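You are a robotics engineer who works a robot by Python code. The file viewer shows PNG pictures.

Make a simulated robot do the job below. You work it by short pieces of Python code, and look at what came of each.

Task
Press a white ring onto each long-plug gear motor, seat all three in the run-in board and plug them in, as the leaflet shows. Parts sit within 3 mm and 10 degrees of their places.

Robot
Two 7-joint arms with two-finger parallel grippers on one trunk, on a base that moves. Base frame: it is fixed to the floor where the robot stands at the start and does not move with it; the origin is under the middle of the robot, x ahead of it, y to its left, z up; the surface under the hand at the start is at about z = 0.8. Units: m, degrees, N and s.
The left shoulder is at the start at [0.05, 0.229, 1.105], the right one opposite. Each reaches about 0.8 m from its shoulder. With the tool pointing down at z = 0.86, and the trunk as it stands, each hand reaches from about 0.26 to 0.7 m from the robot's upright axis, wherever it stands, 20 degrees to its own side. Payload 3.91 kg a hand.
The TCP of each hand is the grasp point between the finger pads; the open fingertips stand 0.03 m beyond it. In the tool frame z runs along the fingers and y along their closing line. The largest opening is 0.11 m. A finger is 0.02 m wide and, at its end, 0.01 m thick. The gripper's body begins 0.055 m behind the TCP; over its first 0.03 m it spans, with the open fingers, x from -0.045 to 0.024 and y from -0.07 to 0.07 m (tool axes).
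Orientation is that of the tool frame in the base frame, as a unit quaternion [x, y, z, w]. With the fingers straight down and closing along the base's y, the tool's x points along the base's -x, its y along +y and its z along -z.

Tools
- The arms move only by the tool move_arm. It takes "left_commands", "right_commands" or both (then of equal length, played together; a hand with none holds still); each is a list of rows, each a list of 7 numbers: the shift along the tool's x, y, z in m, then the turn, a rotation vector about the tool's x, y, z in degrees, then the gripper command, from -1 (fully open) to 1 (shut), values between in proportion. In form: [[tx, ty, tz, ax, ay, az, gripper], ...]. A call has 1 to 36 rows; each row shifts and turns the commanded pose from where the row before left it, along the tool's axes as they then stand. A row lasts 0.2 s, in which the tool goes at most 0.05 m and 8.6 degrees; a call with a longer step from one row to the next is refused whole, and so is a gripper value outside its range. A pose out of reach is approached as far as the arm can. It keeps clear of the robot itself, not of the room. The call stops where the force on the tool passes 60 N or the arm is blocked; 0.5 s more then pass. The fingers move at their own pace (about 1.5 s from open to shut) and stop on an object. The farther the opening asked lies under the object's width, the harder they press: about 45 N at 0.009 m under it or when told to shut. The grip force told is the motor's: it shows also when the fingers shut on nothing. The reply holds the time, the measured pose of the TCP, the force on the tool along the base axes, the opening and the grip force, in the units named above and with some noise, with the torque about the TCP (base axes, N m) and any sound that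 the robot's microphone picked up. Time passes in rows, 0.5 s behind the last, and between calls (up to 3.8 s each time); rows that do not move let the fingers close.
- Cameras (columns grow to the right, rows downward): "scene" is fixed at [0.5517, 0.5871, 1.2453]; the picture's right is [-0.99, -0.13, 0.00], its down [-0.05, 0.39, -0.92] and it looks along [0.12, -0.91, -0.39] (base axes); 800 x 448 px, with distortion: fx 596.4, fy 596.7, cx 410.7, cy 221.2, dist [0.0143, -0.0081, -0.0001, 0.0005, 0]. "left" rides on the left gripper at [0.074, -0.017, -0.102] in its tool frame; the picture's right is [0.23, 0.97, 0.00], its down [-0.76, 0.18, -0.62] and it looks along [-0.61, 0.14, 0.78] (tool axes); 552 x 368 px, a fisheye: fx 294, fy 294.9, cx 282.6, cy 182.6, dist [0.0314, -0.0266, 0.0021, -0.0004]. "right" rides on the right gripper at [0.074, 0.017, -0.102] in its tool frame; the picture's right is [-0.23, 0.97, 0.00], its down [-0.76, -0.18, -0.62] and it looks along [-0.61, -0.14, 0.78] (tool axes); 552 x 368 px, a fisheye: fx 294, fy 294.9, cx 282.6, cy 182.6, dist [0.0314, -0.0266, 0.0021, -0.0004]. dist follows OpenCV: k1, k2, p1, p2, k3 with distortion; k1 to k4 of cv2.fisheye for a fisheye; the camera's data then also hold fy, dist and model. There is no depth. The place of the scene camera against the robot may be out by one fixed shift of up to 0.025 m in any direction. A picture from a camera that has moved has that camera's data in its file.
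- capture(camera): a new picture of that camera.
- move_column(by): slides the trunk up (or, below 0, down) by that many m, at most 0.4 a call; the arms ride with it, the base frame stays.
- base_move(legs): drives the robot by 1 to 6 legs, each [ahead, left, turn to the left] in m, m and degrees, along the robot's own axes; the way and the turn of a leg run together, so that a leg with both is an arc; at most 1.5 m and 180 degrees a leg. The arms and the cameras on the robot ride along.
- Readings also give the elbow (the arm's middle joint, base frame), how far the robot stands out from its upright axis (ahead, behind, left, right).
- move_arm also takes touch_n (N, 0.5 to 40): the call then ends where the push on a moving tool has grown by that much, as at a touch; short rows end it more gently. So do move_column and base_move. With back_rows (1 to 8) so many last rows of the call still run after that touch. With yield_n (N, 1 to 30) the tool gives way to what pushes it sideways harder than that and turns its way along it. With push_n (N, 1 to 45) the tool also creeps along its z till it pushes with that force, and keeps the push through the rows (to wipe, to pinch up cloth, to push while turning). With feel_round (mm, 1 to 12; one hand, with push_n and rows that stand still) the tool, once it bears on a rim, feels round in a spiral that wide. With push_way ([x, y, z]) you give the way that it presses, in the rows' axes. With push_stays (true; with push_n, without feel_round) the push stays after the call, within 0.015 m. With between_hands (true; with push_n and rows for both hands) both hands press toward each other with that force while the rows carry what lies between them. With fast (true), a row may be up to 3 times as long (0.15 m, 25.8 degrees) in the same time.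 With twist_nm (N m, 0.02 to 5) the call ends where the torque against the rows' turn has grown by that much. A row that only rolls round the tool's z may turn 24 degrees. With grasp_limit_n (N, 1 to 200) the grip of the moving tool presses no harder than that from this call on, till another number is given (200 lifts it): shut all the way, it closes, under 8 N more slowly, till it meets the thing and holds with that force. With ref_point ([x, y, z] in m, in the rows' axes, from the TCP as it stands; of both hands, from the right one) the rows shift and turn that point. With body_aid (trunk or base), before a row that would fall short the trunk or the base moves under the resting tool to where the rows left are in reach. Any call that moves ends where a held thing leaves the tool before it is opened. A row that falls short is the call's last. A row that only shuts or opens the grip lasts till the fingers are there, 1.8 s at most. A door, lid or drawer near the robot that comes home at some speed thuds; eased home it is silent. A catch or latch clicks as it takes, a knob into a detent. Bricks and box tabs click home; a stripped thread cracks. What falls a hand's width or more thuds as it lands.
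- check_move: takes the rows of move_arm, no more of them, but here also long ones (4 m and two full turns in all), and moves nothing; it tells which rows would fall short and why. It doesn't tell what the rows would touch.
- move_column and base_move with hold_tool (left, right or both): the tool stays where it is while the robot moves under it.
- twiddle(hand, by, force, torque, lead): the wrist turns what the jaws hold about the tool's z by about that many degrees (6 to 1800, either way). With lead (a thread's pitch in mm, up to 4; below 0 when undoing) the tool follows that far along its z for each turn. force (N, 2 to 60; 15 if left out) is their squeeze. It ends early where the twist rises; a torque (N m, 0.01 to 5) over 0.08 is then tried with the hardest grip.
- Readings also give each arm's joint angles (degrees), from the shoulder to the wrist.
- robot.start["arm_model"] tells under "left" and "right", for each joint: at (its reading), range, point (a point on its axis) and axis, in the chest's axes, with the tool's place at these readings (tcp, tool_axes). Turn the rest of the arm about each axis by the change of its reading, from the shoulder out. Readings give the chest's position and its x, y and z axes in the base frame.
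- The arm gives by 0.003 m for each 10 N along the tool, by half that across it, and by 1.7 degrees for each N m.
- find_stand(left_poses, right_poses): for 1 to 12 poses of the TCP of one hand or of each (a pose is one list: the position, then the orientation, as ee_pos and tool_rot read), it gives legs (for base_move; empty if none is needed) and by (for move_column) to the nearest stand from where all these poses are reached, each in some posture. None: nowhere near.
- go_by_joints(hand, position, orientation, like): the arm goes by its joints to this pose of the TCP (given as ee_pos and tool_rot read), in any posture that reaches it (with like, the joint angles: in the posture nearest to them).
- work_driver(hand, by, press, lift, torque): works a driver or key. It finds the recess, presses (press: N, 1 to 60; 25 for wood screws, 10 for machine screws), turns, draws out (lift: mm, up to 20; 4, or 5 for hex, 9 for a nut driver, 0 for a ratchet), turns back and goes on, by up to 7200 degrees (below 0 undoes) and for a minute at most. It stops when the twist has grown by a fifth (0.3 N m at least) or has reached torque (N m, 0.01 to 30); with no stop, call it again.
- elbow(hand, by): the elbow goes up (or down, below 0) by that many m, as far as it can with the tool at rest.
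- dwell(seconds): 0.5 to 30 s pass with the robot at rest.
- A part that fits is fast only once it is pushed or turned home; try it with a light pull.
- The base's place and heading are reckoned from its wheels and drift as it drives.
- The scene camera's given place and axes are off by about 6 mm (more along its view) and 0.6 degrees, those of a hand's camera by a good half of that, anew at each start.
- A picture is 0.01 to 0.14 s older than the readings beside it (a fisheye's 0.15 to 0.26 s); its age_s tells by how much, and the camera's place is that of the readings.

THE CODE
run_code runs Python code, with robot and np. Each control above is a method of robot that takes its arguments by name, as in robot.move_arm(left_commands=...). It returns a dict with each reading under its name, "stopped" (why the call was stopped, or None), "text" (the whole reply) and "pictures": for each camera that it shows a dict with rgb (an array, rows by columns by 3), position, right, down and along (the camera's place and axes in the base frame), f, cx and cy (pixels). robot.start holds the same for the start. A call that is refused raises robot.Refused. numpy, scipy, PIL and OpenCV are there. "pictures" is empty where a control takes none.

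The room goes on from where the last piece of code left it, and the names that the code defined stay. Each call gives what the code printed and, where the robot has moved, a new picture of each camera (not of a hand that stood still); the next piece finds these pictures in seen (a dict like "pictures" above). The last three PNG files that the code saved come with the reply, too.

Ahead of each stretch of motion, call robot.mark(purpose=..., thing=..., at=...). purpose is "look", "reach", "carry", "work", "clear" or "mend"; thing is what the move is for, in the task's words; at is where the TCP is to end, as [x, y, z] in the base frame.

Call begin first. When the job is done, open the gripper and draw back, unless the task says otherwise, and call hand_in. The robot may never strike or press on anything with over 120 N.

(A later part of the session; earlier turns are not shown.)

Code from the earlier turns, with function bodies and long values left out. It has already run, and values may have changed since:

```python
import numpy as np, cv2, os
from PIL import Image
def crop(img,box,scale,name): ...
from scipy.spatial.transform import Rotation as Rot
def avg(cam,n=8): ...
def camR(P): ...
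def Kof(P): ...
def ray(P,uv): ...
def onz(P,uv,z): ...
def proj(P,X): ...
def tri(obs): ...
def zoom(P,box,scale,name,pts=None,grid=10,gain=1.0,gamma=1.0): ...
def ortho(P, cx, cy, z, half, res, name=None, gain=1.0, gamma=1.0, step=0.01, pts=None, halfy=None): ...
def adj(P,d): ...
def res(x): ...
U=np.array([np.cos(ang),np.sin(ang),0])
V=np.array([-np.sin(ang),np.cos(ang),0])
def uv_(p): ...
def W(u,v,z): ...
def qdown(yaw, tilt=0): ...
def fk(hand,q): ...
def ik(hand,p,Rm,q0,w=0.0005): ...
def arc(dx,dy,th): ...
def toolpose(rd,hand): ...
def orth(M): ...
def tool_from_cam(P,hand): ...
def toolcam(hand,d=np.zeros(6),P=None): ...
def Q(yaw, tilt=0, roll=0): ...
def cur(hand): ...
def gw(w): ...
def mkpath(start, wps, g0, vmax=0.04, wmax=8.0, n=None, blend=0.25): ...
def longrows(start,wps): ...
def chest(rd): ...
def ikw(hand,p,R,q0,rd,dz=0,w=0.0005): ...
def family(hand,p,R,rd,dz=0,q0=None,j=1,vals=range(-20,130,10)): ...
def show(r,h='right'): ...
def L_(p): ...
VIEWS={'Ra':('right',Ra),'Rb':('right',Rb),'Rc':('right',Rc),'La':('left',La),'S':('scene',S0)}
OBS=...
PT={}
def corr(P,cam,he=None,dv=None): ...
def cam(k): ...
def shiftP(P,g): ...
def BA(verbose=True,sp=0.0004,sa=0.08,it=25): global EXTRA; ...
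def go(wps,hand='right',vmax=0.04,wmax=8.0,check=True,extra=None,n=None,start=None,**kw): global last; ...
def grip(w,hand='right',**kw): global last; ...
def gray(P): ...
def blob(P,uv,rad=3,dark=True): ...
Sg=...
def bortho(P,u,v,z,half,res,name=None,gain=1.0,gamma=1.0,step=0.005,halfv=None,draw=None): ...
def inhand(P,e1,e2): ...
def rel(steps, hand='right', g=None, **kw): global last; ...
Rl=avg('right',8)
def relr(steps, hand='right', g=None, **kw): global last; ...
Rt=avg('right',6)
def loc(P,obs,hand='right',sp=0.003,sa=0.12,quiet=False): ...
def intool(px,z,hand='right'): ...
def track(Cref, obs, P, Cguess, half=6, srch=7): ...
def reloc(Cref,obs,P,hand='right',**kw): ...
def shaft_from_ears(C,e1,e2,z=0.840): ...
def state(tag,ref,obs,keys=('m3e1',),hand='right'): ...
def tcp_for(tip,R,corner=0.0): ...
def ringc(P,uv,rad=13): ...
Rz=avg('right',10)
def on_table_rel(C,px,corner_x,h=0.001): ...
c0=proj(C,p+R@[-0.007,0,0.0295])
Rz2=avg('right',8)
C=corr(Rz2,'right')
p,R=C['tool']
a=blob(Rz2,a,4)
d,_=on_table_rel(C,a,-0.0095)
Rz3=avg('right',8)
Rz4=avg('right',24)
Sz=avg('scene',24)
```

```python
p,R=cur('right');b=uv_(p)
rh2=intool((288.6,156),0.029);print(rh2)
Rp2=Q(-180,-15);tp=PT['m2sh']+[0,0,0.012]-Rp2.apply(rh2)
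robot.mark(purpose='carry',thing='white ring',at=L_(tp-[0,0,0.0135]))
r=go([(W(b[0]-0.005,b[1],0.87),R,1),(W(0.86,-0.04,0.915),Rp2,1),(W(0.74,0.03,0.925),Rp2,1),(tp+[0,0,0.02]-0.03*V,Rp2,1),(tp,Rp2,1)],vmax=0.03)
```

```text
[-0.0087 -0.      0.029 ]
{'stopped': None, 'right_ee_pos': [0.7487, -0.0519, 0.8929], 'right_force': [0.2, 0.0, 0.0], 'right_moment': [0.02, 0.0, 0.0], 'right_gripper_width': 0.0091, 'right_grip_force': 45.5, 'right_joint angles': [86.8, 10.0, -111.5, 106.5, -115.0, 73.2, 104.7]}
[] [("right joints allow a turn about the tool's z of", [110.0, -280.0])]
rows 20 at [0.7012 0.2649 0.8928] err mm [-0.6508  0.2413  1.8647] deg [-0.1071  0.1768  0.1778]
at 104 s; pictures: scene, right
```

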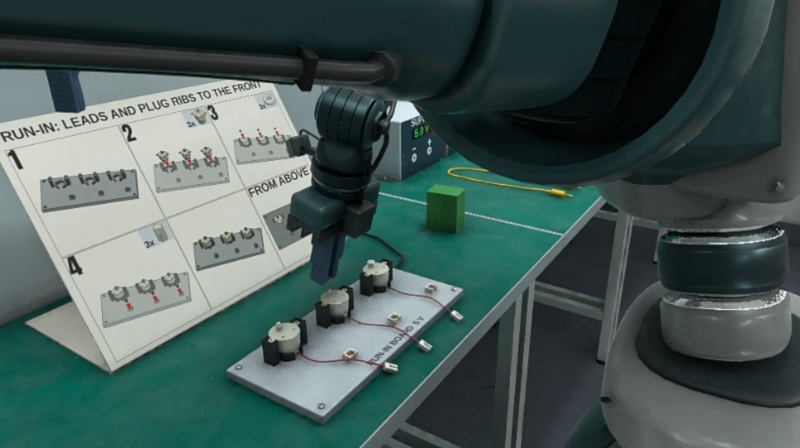

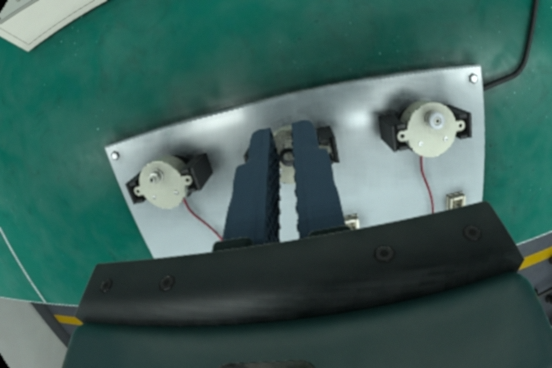

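```python
Aa=avg('right',16);Sa2=avg('scene',20);C=corr(Aa,'right')
for k in PT:
    q=proj(C,PT[k])
    if 5<q[0]<547 and 3<q[1]<235 and k[0] in 'hmsc':print(k,np.round(q,1),end='; ')
zoom(Aa,(235,100,340,190),12,'a.png',grid=5,gamma=0.7);zoom(Sa2,(305,255,360,310),20,'b.png',grid=5,gamma=0.8);zoom(Aa,(60,0,520,250),3.3,'c.png',grid=20,gamma=0.8)
```

```text
screw_rr [472.8  77.6]; corner_rr [480.9  63.1]; corner_rl [103.5 146. ]; screw_rl [115.1 154.1]; screw_fr [471.9 219.1]; corner_fr [479.  224.8]; h1Rtf [200.1 188.2]; h1Rtr [193.1 166. ]; h1Lbf [150.8 185.1]; h1Lbr [144.1 167.1]; h2Rtf [340.  160.3]; h2Rtr [335.4 135. ]; h3Lbf [381.4 137. ]; h3Lbr [378.5 115.1]; h1Ltf [132.7 203. ]; h1Ltr [125.4 181. ]; h2Lbr [252.8 140.2]; h2Lbf [257.3 161.2]; m1e1 [136.8 189.8]; m1sh [151.3 178.7]; h2Rbf [333.5 145.6]; h3Ltr [391.5 124.7]; h3Ltf [394.3 150. ]; s2c [350.1 225. ]; h1Rbf [212.3 171. ]; s3c [457.1 201.9]; h2Rbr [329.7 124.1]; m2e2 [325.8 148.5]; h3Rtf [471.  135.9]; m2sh [289.3 147. ]; m3sh [437.1 120.9]; m3e1 [402.2 135.1]; m3e2 [460.2 125.8];
at 104 s; pictures: a.png, b.png, c.png
```

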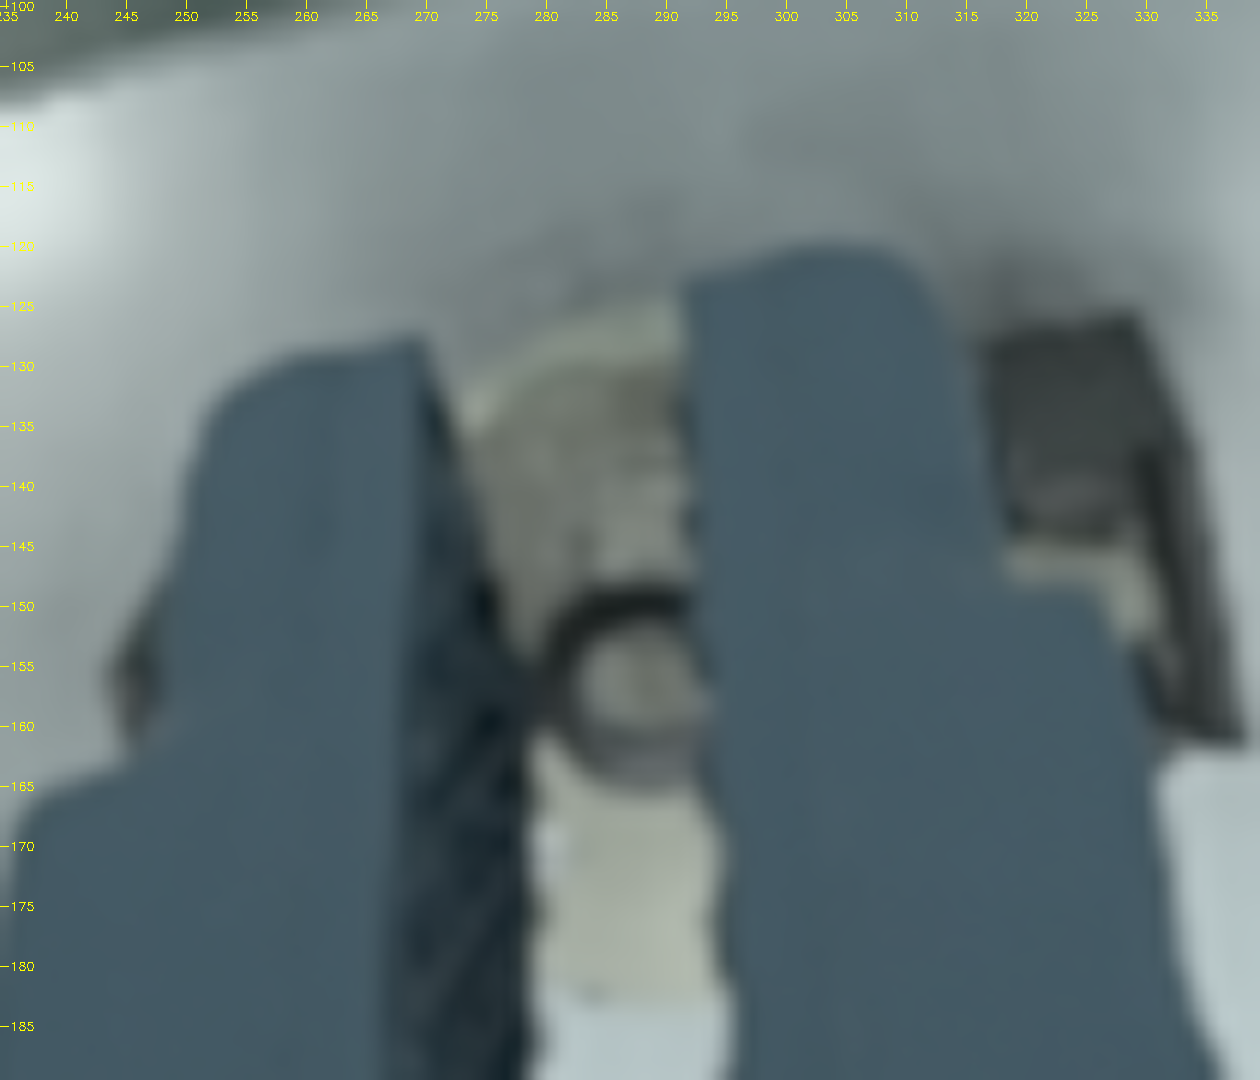

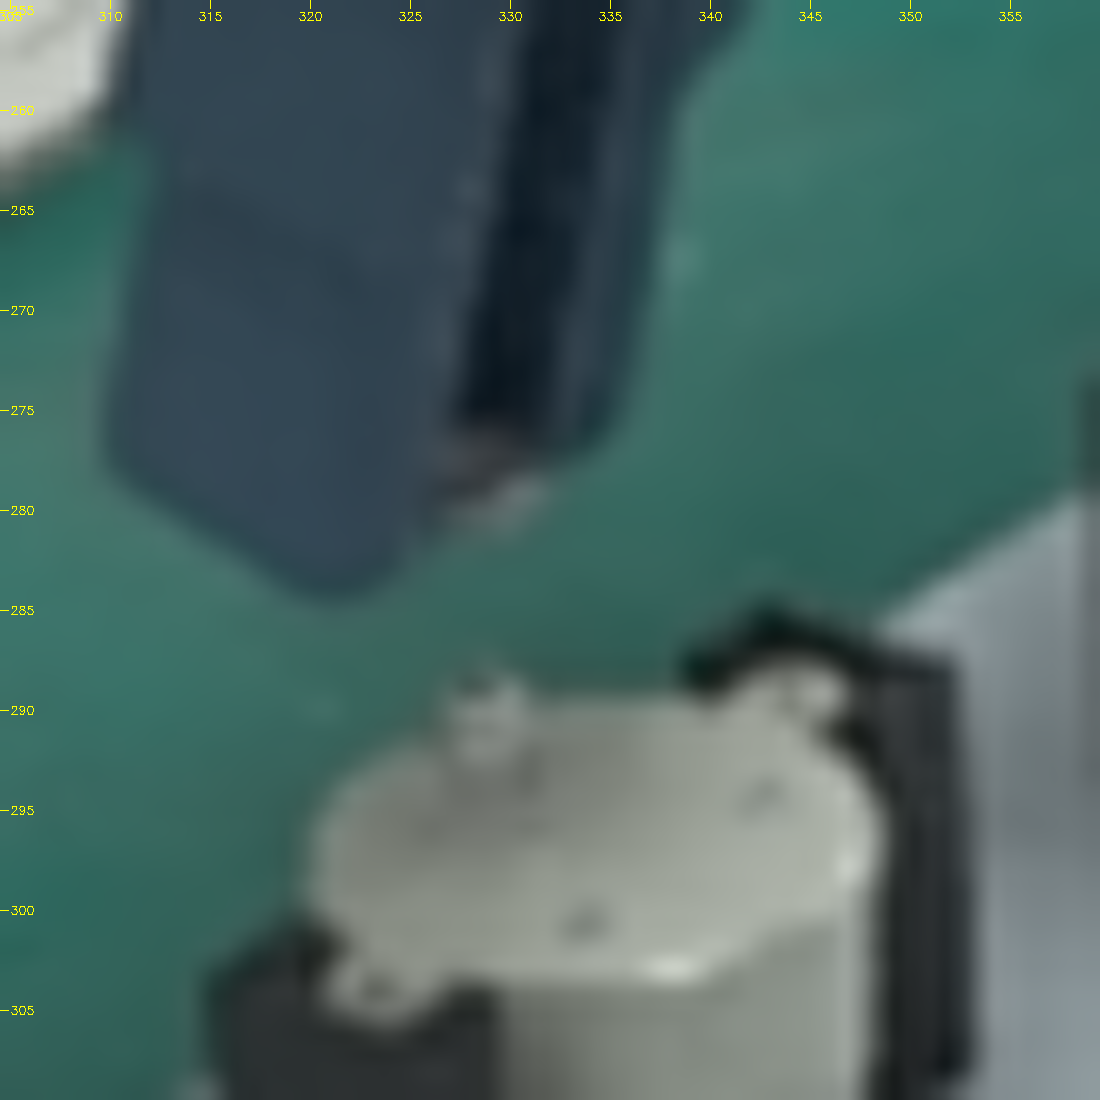

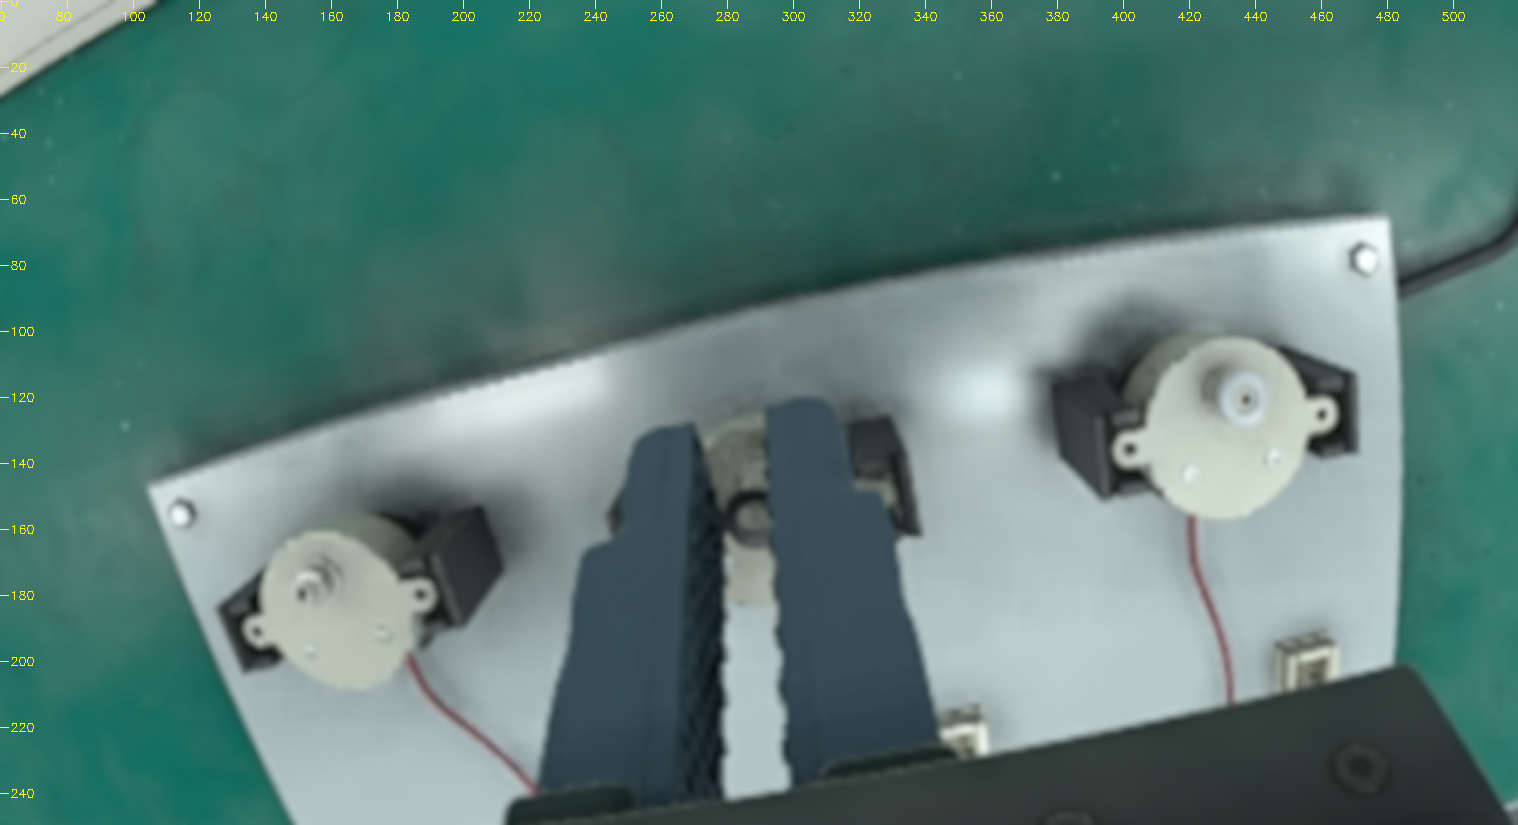

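```python
zoom(Aa,(95,135,225,215),11,'a.png',grid=5,gamma=0.7);zoom(Aa,(370,55,495,215),8,'b.png',grid=5,gamma=0.7)
```

```text
at 104 s; pictures: a.png, b.png
```

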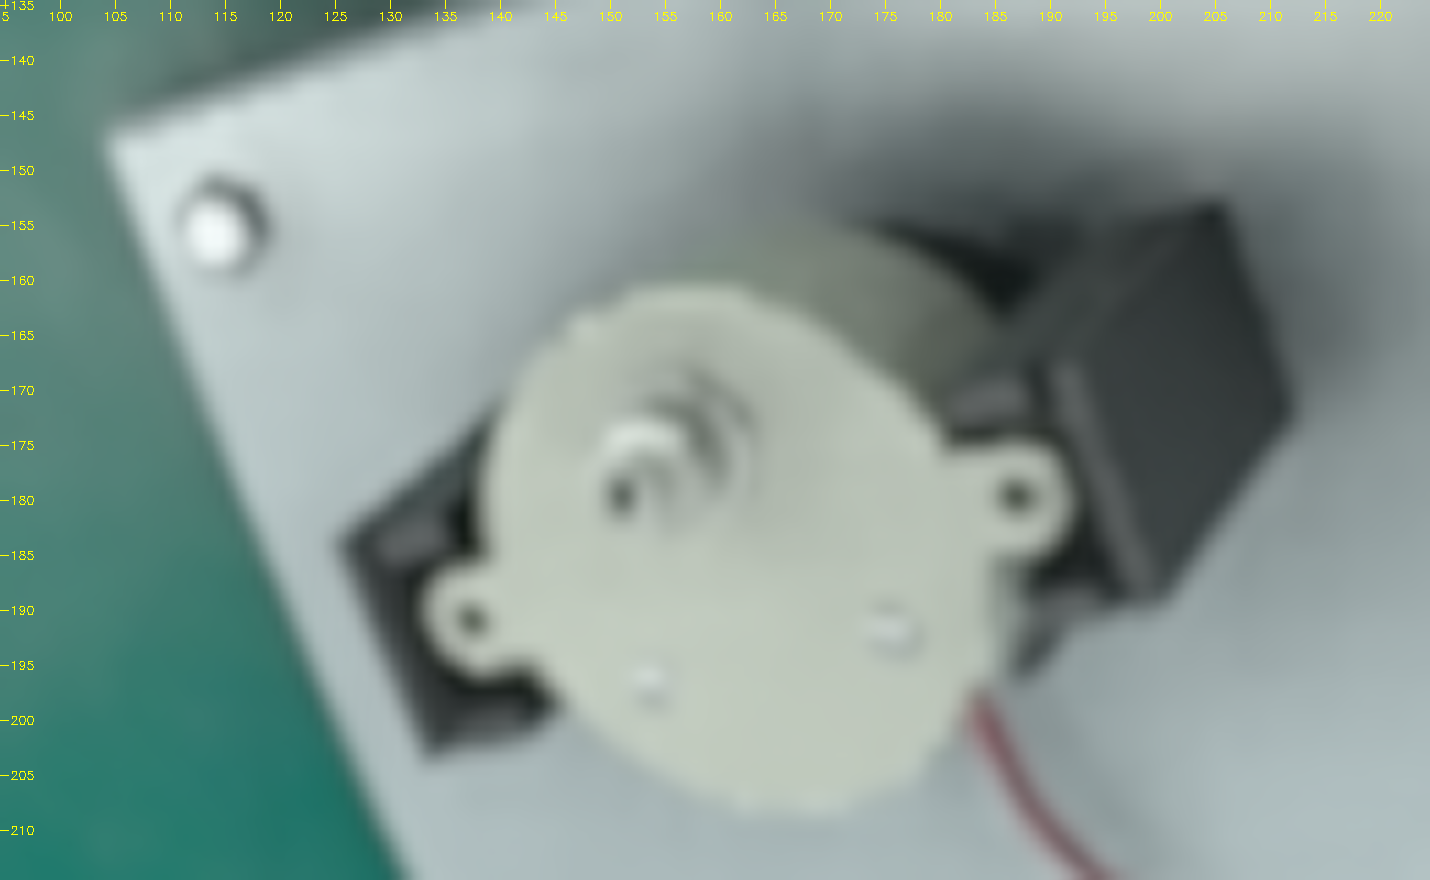

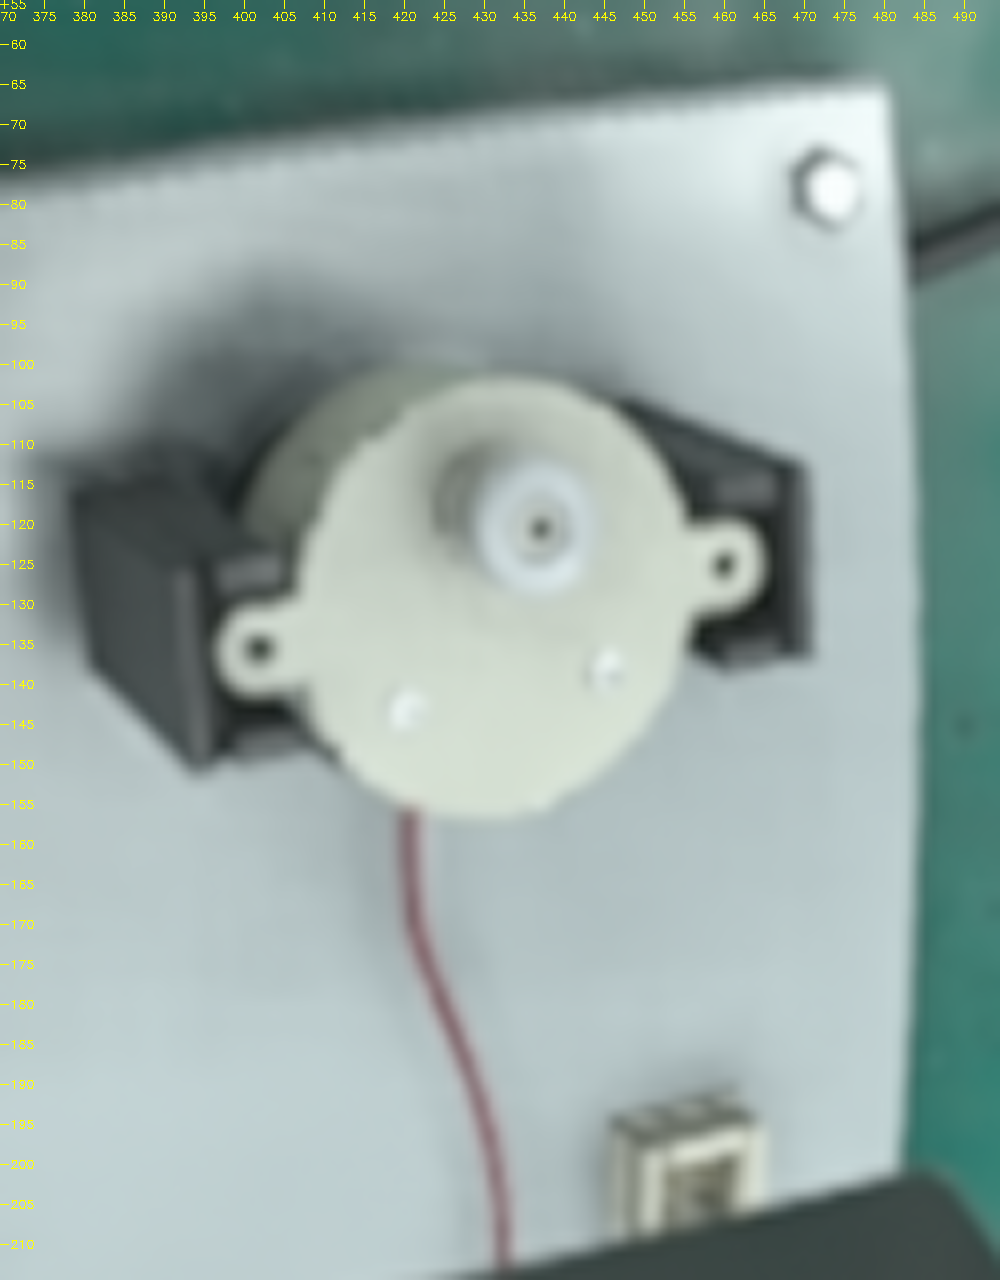

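```python
VIEWS['Aa']=('right',Aa)
oA={'screw_rl':(114.5,155.3),'corner_rl':(103.7,146.5),'m1e1':blob(Aa,(137.4,190.8),2.5),'m1sh':blob(Aa,(151,179.7),2.2),'h1Rbf':(212.7,172),'h1Rtf':(200.3,189.7),'h1Ltf':(133.3,204),'h2Rtf':(338.7,162),'h2Rbr':(329.3,125.5),'screw_rr':(473,78),'corner_rr':(480.7,65),'h3Lbr':(377.7,116),'h3Lbf':(381,137.7),'h3Ltf':(393.8,151.5),'h3Rtf':(471.5,137)}
for k,v in oA.items():OBS[k]['Aa']=v
OBS['m1e2']={'Aa':blob(Aa,(187,179.7),2.8),'S2':(296.2,322.2),'Rl':blob(Rl,(307.8,217.2),2.3)}
OBS['m1e1']['S2']=(270.6,339.5);OBS['m1e1'].pop('Ri');OBS['m1e1'].pop('S');OBS['m1sh'].pop('Ri');OBS['m1sh'].pop('S')
BA(sp=0.0013,sa=0.12,verbose=False)
oA['m1e2']=OBS['m1e2']['Aa']
C=cam('Aa');p,R=C['tool'];print({k:np.round(proj(C,PT[k])-v,1) for k,v in oA.items()})
rh=intool((288.4,156.4),0.029);print(rh,'ring',uv_(p+R@rh))
for k in('m2sh','m2e2','m1sh','m1e1','m1e2'):print(k,uv_(PT[k]))
d=uv_(PT['m2sh']+[0,0,0.0048]-(p+R@rh));print(d)
robot.mark(purpose='carry',thing='white ring',at=L_(p+W(*d)))
r=relr([tuple(d*f) for f in(0.3,0.4,0.3)])
```

```text
cost 178.0157988300598 HE right [ 0.     -0.0019  0.0012 -0.4685  0.1661  0.092 ] sd [0.0004 0.0002 0.0009 0.0533 0.0638 0.0841] 
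left [-0.0013  0.0004 -0.0004  0.1614  0.2905  0.2786] scene [-0.001  -0.0043 -0.0183  0.4001 -0.1776  0.5484] extra [ 0.0079 -0.0014  0.33    0.0095  0.0009  0.0299]
{'screw_rl': array([0.3, 0. ]), 'corner_rl': array([-0.1,  0.1]), 'm1e1': array([-0., -0.]), 'm1sh': array([0., 0.]), 'h1Rbf': array([-0.3,  0.1]), 'h1Rtf': array([-0.3, -0.1]), 'h1Ltf': array([-0.2,  0. ]), 'h2Rtf': array([ 0.5, -0.2]), 'h2Rbr': array([-0.1, -0.1]), 'screw_rr': array([-0.1,  0.3]), 'corner_rr': array([ 0.1, -0.7]), 'h3Lbr': array([0.3, 0.2]), 'h3Lbf': array([0. , 0.3]), 'h3Ltf': array([-0. , -0.1]), 'h3Rtf': array([-0.4,  0.1]), 'm1e2': array([ 0.2, -0. ])}
[-0.0088 -0.0002  0.029 ] ring [0.7007 0.2645 0.8622]
m2sh [0.7008 0.2649 0.8486]
m2e2 [0.6931 0.2444 0.8399]
m1sh [0.7002 0.3559 0.8485]
m1e1 [0.692  0.3761 0.8404]
m1e2 [0.6922 0.3349 0.8403]
[ 0.0001  0.0004 -0.0088]
{'stopped': None, 'right_ee_pos': [0.7481, -0.0531, 0.8808], 'right_force': [0.3, 0.3, 1.0], 'right_moment': [-0.01, 0.0, 0.03], 'right_gripper_width': 0.0091, 'right_grip_force': 44.9, 'right_joint angles': [85.7, 9.9, -112.4, 105.7, -116.2, 72.4, 104.7]}
[] [("right joints allow a turn about the tool's z of", [110.0, -290.0])]
at [0.7011 0.2636 0.8817] moved mm [ -0.0476  -1.3659 -11.113 ] deg [-0.0224  0.1169  0.1307]
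at 105 s; pictures: scene, right
```

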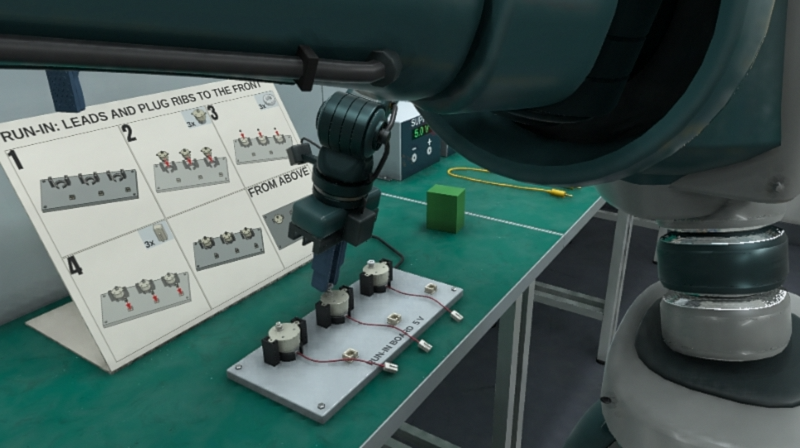

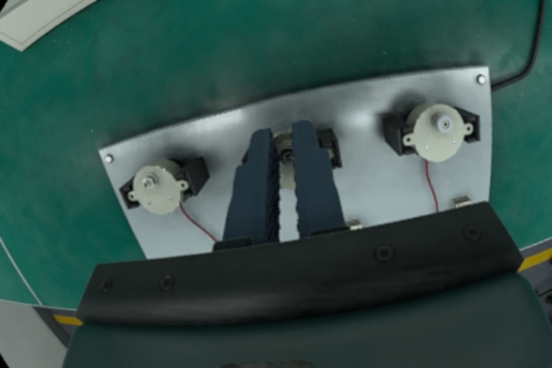

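```python
Ab=avg('right',12);Cb,ob_=reloc(cam('Aa'),oA,Ab);p,R=Cb['tool']
print('ring',uv_(p+R@rh),'shaft',uv_(PT['m2sh']),'px',proj(Cb,PT['m2sh']))
zoom(Ab,(255,120,320,185),14,'a.png',grid=5,gamma=0.7)
```

```text
15 of 16 dv mm [0.4837 1.2531 1.5471] [ 0.1869  0.0166 -0.1114] rms 0.41 {'h1Ltf': (np.float64(-0.6), np.float64(0.5)), 'corner_rr': (np.float64(0.0), np.float64(-1.0)), 'h3Lbr': (np.float64(1.2), np.float64(0.3)), 'h3Rtf': (np.float64(-0.8), np.float64(0.2))}
ring [0.7004 0.265  0.8529] shaft [0.7008 0.2649 0.8486] px [288.6212 152.9527]
at 105 s; pictures: a.png
```

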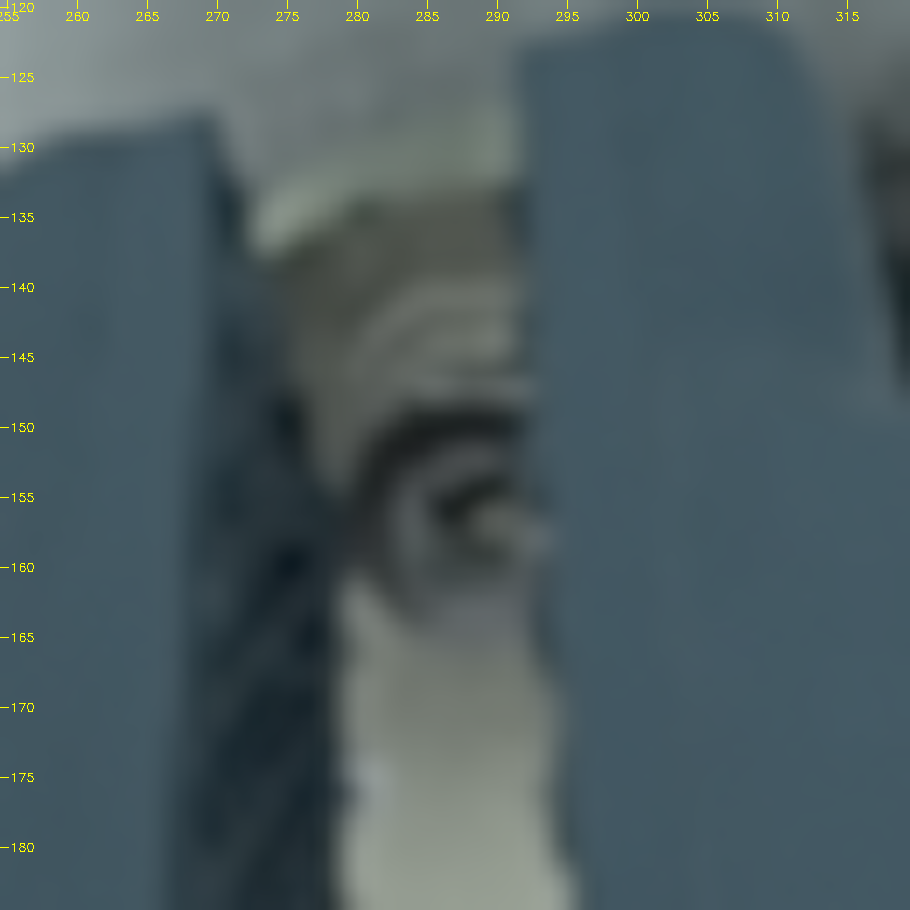

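```python
def pw(hand='right'): return L_(cur(hand)[1].inv().apply([0,0,-1]))
robot.mark(purpose='work',thing='white ring',at=L_(p-[0,0,0.006]))
r=relr([(0.0002,0,-0.001),(0.0001,0,-0.001)]+[(0,0,0)]*6,push_n=8,push_way=pw())
Ac=avg('right',8);Cc,oc=reloc(cam('Aa'),oA,Ac);p,R=Cc['tool']
print('ring',uv_(p+R@rh),'shaft',uv_(PT['m2sh']),'px',proj(Cc,PT['m2sh']))
zoom(Ac,(255,120,320,185),14,'a.png',grid=5,gamma=0.7)
```

```text
{'stopped': None, 'right_ee_pos': [0.7494, -0.0524, 0.8766], 'right_force': [-2.4, 0.5, 9.3], 'right_moment': [0.03, 0.07, 0.03], 'right_gripper_width': 0.0091, 'right_grip_force': 45.1, 'right_joint angles': [84.9, 9.7, -112.7, 105.0, -117.0, 71.9, 104.7]}
['heard: snap'] [('left_mean force', [-0.09, 0.1, -0.06]), ('right_mean force', [-1.74, 0.47, 8.16]), ("right joints allow a turn about the tool's z of", [110.0, -290.0]), ('heard', 'snap')]
at [0.702  0.2653 0.8769] moved mm [ 0.8686  1.6954 -4.8069] deg [ 0.215  -0.0874 -0.0864]
14 of 16 dv mm [ 0.1414 -0.1299 -0.642 ] [ 0.1052 -0.0558  0.025 ] rms 0.44 {'h1Ltf': (np.float64(-1.1), np.float64(1.0)), 'h2Rtf': (np.float64(0.6), np.float64(-0.4)), 'corner_rr': (np.float64(0.2), np.float64(-0.7)), 'h3Rtf': (np.float64(-0.7), np.float64(0.5))}
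ring [0.701  0.2654 0.8459] shaft [0.7008 0.2649 0.8486] px [289.1963 158.1537]
at 107 s; pictures: scene, right, a.png
```

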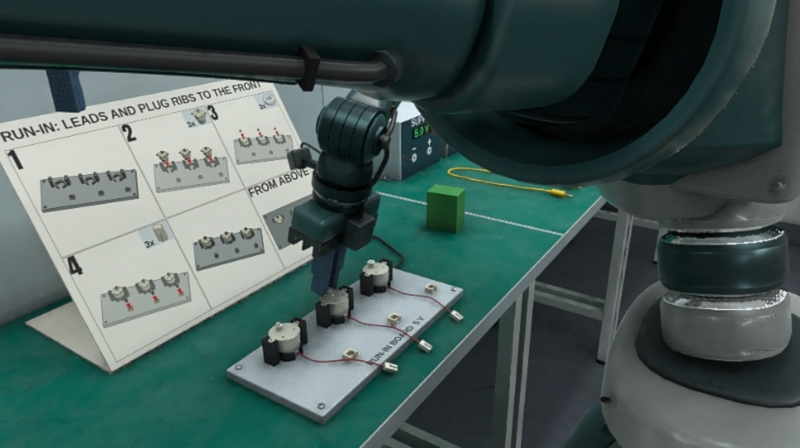

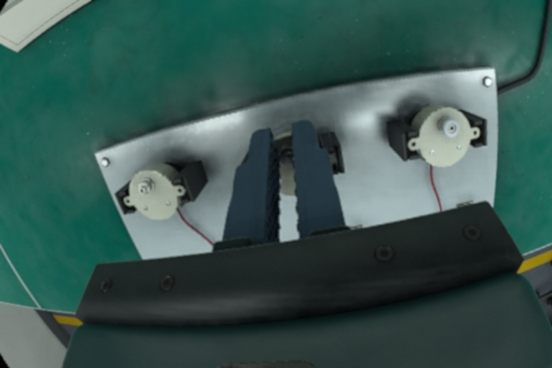

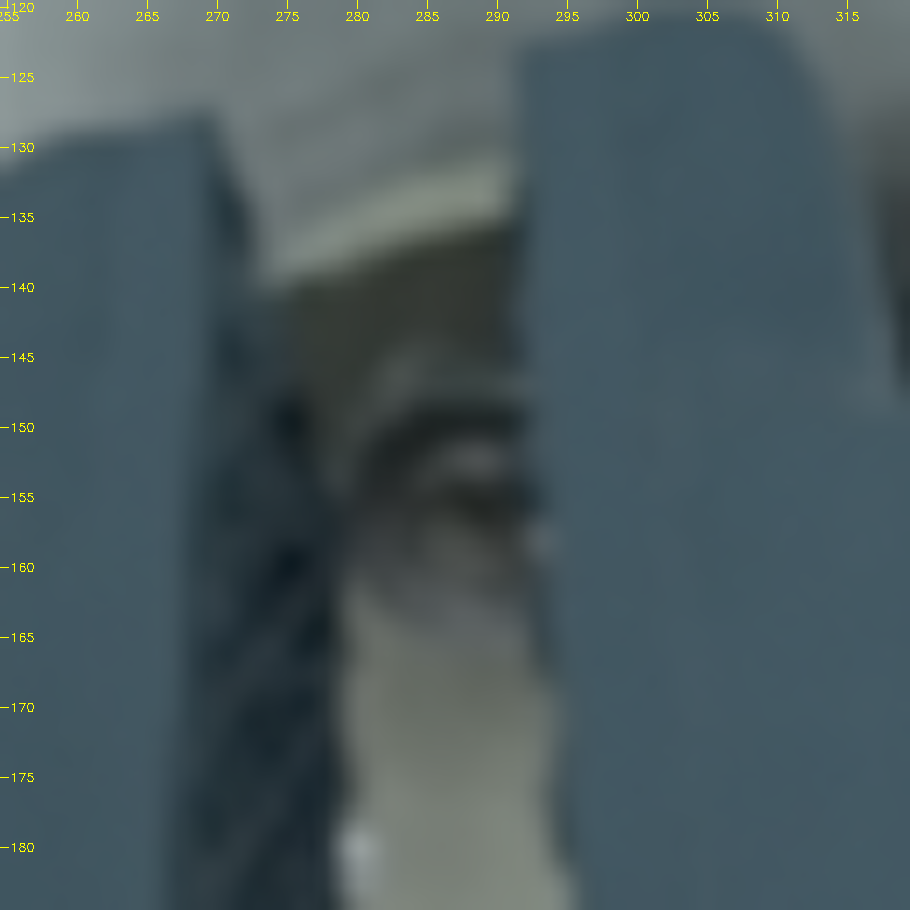

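```python
r=relr([(0,0,0.002)]*3+[(0,0,0),(0,0,0)])
Ad=avg('right',8);Cd,od=reloc(cam('Aa'),oA,Ad,quiet=True);p,R=Cd['tool'];print('ring',uv_(p+R@rh),blob(Ac,(280,180),3,False),blob(Ad,(280,180),3,False))
Sd=avg('scene',10)
r=relr([(0,0,-0.0012)]*5,touch_n=4)
robot.mark(purpose='clear',thing='white ring',at=L_(p+[0,0,0.03]))
r=relr([(0,0,0),(0,0,0)],g=gw(0.02))
Ae=avg('right',8)
Image.fromarray(np.hstack([zoom(P,(260,115,345,195),6,None,grid=10,gamma=0.7) for P in(Ac,Ad,Ae)])).save('a.png')
# extent of the camera housing, from scene pictures with known tool pose
zoom(Sg,(185,125,265,195),14,'b.png',grid=5,gamma=0.5,pts=proj(cam('S'),[cam('Rg')['tool'][0]+cam('Rg')['tool'][1]@np.array(x) for x in [(0.074,0.0153,-0.1003),(0.098,0.017,-0.114),(0.115,0.017,-0.115)]]))
zoom(Sa2,(275,120,345,180),14,'c.png',grid=5,gamma=0.5,pts=proj(cam('S'),[cam('Aa')['tool'][0]+cam('Aa')['tool'][1]@np.array(x) for x in [(0.074,0.0153,-0.1003),(0.098,0.017,-0.114),(0.115,0.017,-0.115)]]))
```

```text
{'stopped': None, 'right_ee_pos': [0.7483, -0.0526, 0.8791], 'right_force': [0.2, 0.9, -1.4], 'right_moment': [-0.01, -0.03, -0.02], 'right_gripper_width': 0.0091, 'right_grip_force': 44.5, 'right_joint angles': [85.2, 9.9, -112.4, 105.6, -116.7, 72.5, 104.9]}
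[] [('left_mean force', [-0.5, 0.27, -0.25]), ('right_mean force', [0.82, 0.69, -0.61]), ("right joints allow a turn about the tool's z of", [110.0, -290.0])]
at [0.701  0.2651 0.8795] moved mm [-1.0112 -0.1394  2.592 ] deg [-0.1216  0.0352 -0.1532]
13 of 16 ring [0.7    0.2646 0.8488] (np.float64(280.82), np.float64(180.77)) (np.float64(281.07), np.float64(181.01))
{'stopped': "stopped in row 4 (right hand): the force on the tool changed by as much as was asked; the commanded pose now lies on the row's line, as far along as the tool got", 'right_ee_pos': [0.747, -0.0526, 0.8766], 'right_force': [-0.1, 0.1, 0.4], 'right_moment': [0.05, -0.01, 0.04], 'right_gripper_width': 0.0091, 'right_grip_force': 45.7, 'right_joint angles': [84.9, 9.8, -112.5, 105.1, -117.0, 72.2, 104.7]}
[] [("right joints allow a turn about the tool's z of", [110.0, -290.0]), ('stopped in row 4 (right hand)', "the force on the tool changed by as much as was asked; the commanded pose now lies on the row's line, as far along as the tool got")]
at [0.7022 0.2654 0.8757] moved mm [ 1.2364  0.2638 -3.8032] deg [ 0.0846 -0.0354  0.1735]
{'stopped': None, 'right_ee_pos': [0.747, -0.0527, 0.8766], 'right_force': [-0.5, 0.3, -0.1], 'right_moment': [-0.02, 0.03, 0.0], 'right_gripper_width': 0.0203, 'right_grip_force': 0.0, 'right_joint angles': [84.9, 9.8, -112.5, 105.2, -117.0, 72.2, 104.7]}
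[] [('left_mean force', [-0.13, 0.06, 0.21]), ('right_mean force', [-0.4, 0.06, 0.32]), ("right joints allow a turn about the tool's z of", [110.0, -290.0])]
at [0.7022 0.2653 0.8757] moved mm [ 0.0432 -0.0922 -0.0007] deg [-0.0054  0.0011 -0.0121]
at 110 s; pictures: scene, right, a.png, b.png, c.png
```

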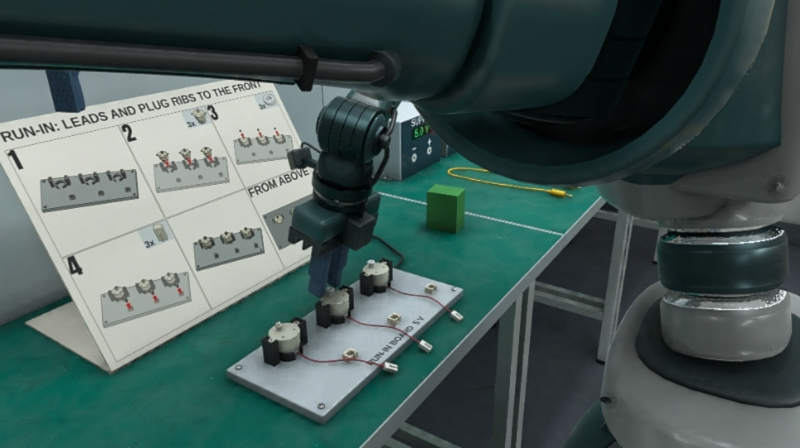

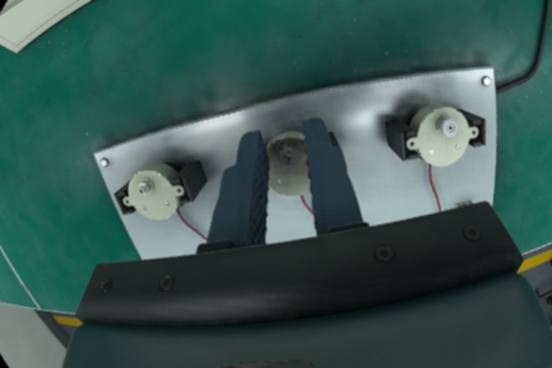

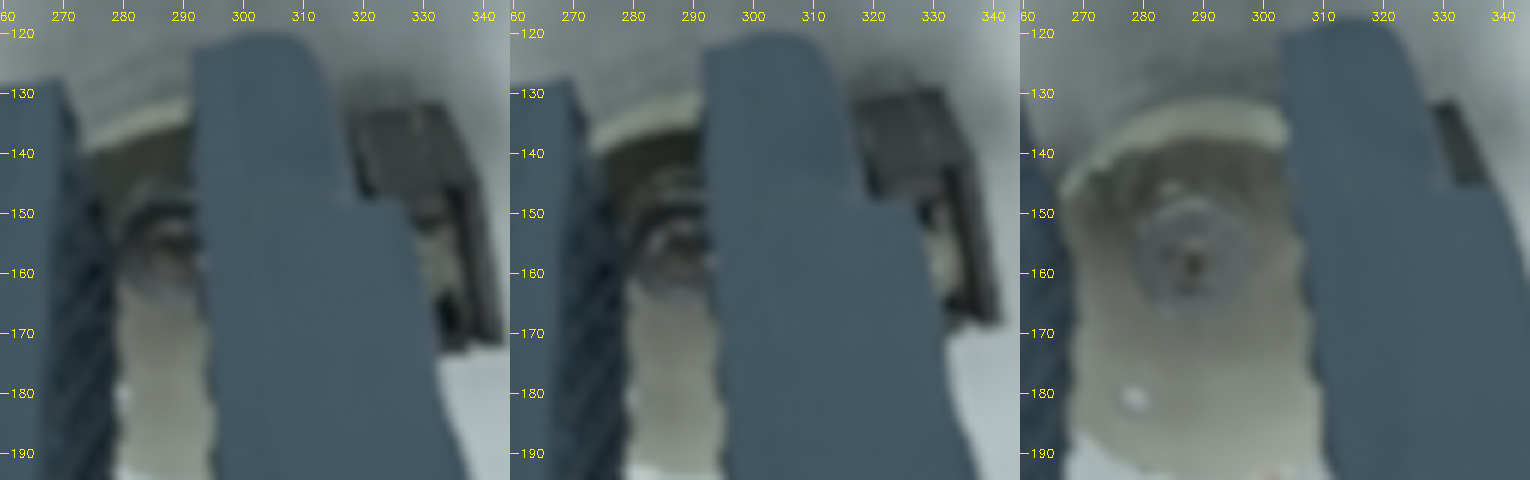

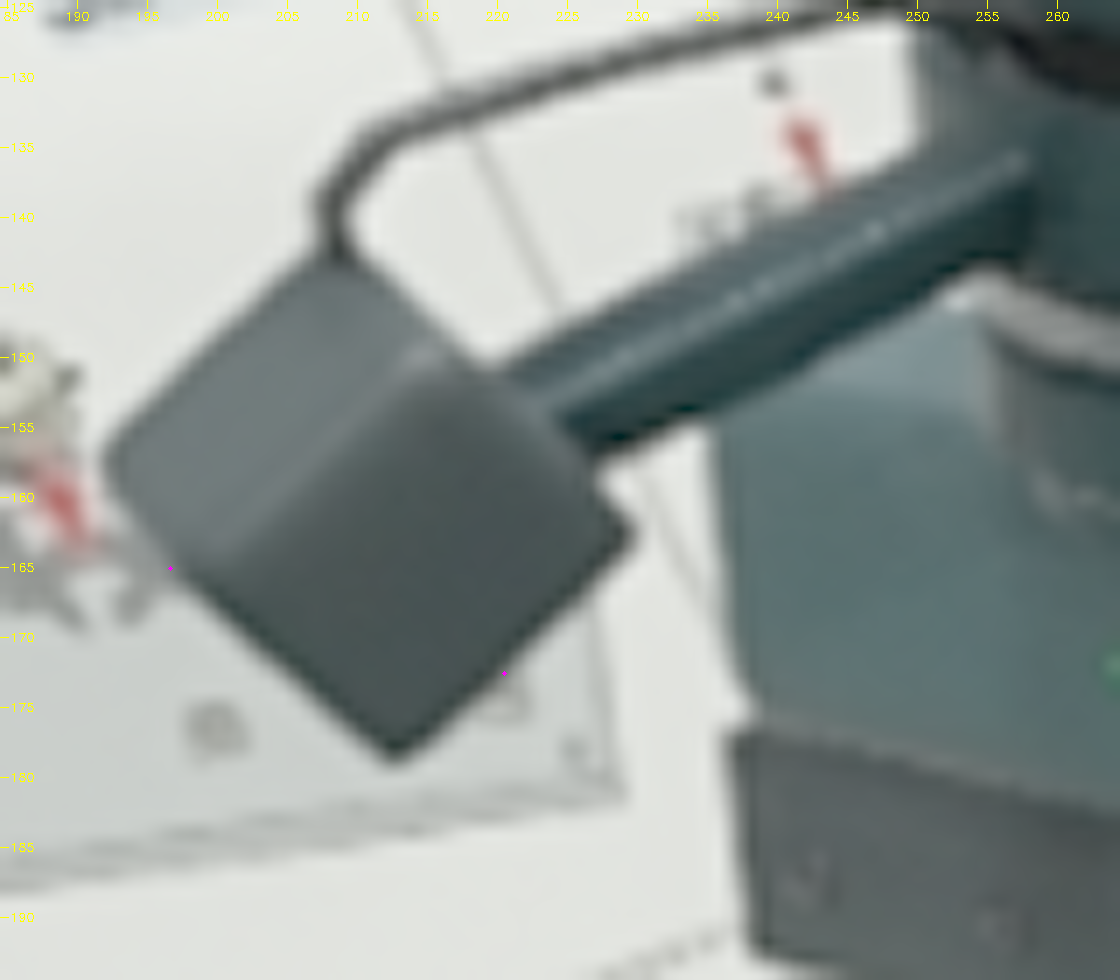

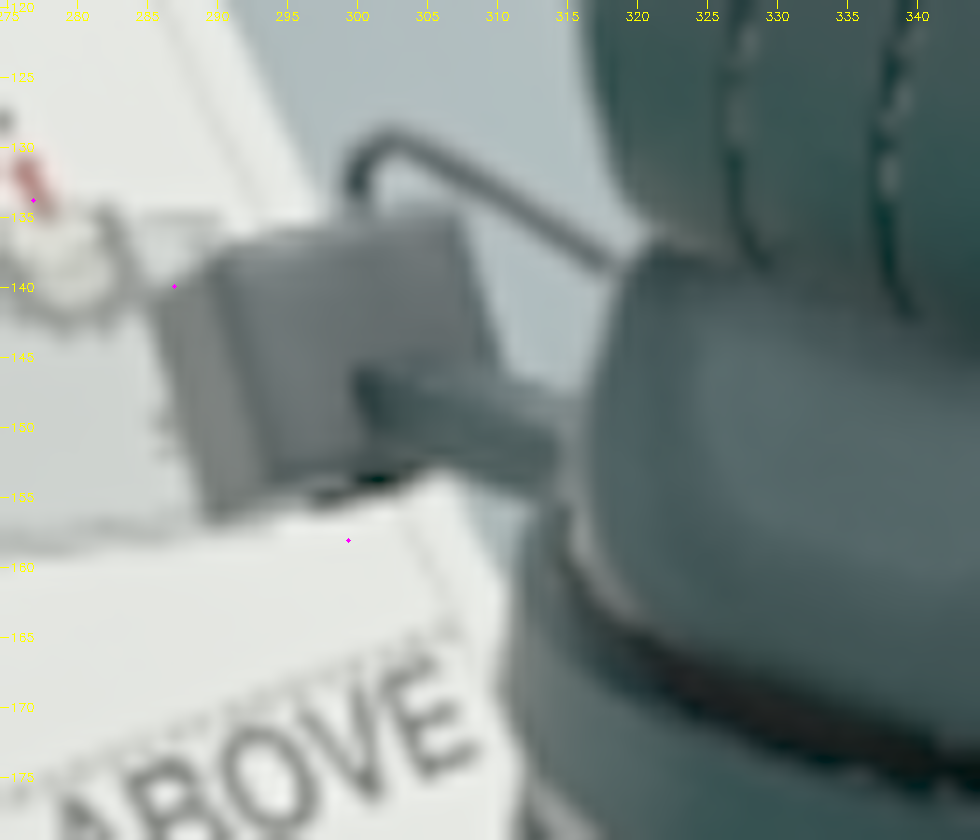

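```python
R3=Q(-180,-30);ring=W(1.0245,-0.0452,0.80);t3=tcp_for(ring-0.0008*U,R3,-0.0095)
def cam_u(p,R): return max(uv_(p+R.apply(x))[0] for x in [(0.100,0.03,-0.118),(0.100,0.0,-0.118),(0.087,0.017,-0.097),(0.024,0.07,-0.055)])
print('camera reaches to u',cam_u(t3,R3))
g=gw(0.02)
w=[(W(0.70,0.262,0.925),Q(-180,-15),g),(W(0.76,0.0,0.93),Q(-180,-24),g),(W(0.90,-0.045,0.90),R3,g),(t3+[0,0,0.012]-0.012*U,R3,g)]
s=cur('right')
tp=PT['m1sh']+[0,0,0.0]-R3.apply([-0.0085,0,0.029])
for yw in(-180,-150,-130):
    Rr_=Q(yw,-30);tp=PT['m1sh']-Rr_.apply([-0.0085,0,0.029])
    print(yw,robot.check_move(right_commands=longrows(s,w+[(t3,R3,g),(W(0.88,-0.045,0.90),R3,g),(W(0.74,0.03,0.93),Rr_,g),(tp+[0,0,0.03],Rr_,g),(tp-[0,0,0.008],Rr_,g)]))['text'])
robot.mark(purpose='reach',thing='white ring',at=L_(t3))
r=go(w,vmax=0.03)
```

```text
camera reaches to u 1.044529781714396
-180 every row is in reach
-150 every row is in reach
-130 every row is in reach
{'stopped': None, 'right_ee_pos': [0.8921, -0.4638, 0.8442], 'right_force': [-0.4, -0.3, -0.9], 'right_moment': [0.02, -0.01, 0.0], 'right_gripper_width': 0.0203, 'right_grip_force': 0.0, 'right_joint angles': [77.8, 28.9, -111.8, 46.5, -94.1, 35.1, 29.3]}
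[] [("right joints allow a turn about the tool's z of", [140.0, -200.0])]
rows 22 at [ 1.0042 -0.0471  0.8448] err mm [-0.6776 -1.8757  2.1179] deg [ 0.0943  0.1657 -0.3787]
at 115 s; pictures: scene, right
```

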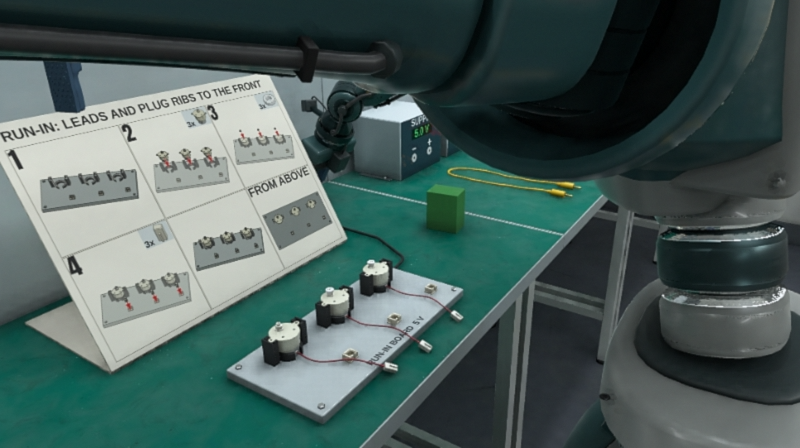

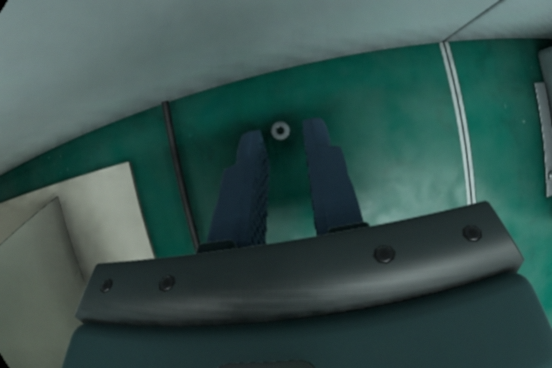

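```python
Ba=avg('right',12);C=corr(Ba,'right');p,R=C['tool']
c0=proj(C,ring+[0,0,0.0015]);a=blob(Ba,c0,7);a=blob(Ba,a,4);print(c0,a)
print('ring',uv_(onz(C,a,0.8015)),'low corner',uv_(p+R@[-0.0095,0,0.03]),'cam to',cam_u(p,Rot.from_matrix(R)))
zoom(Ba,(180,30,400,200),6.5,'a.png',gamma=0.7)
```

```text
[282.6382 132.1495] (np.float64(279.89), np.float64(130.35))
ring [ 1.0258 -0.0439  0.8015] low corner [ 1.0109 -0.0471  0.8141] cam to 1.0323556859039091
at 115 s; pictures: a.png
```

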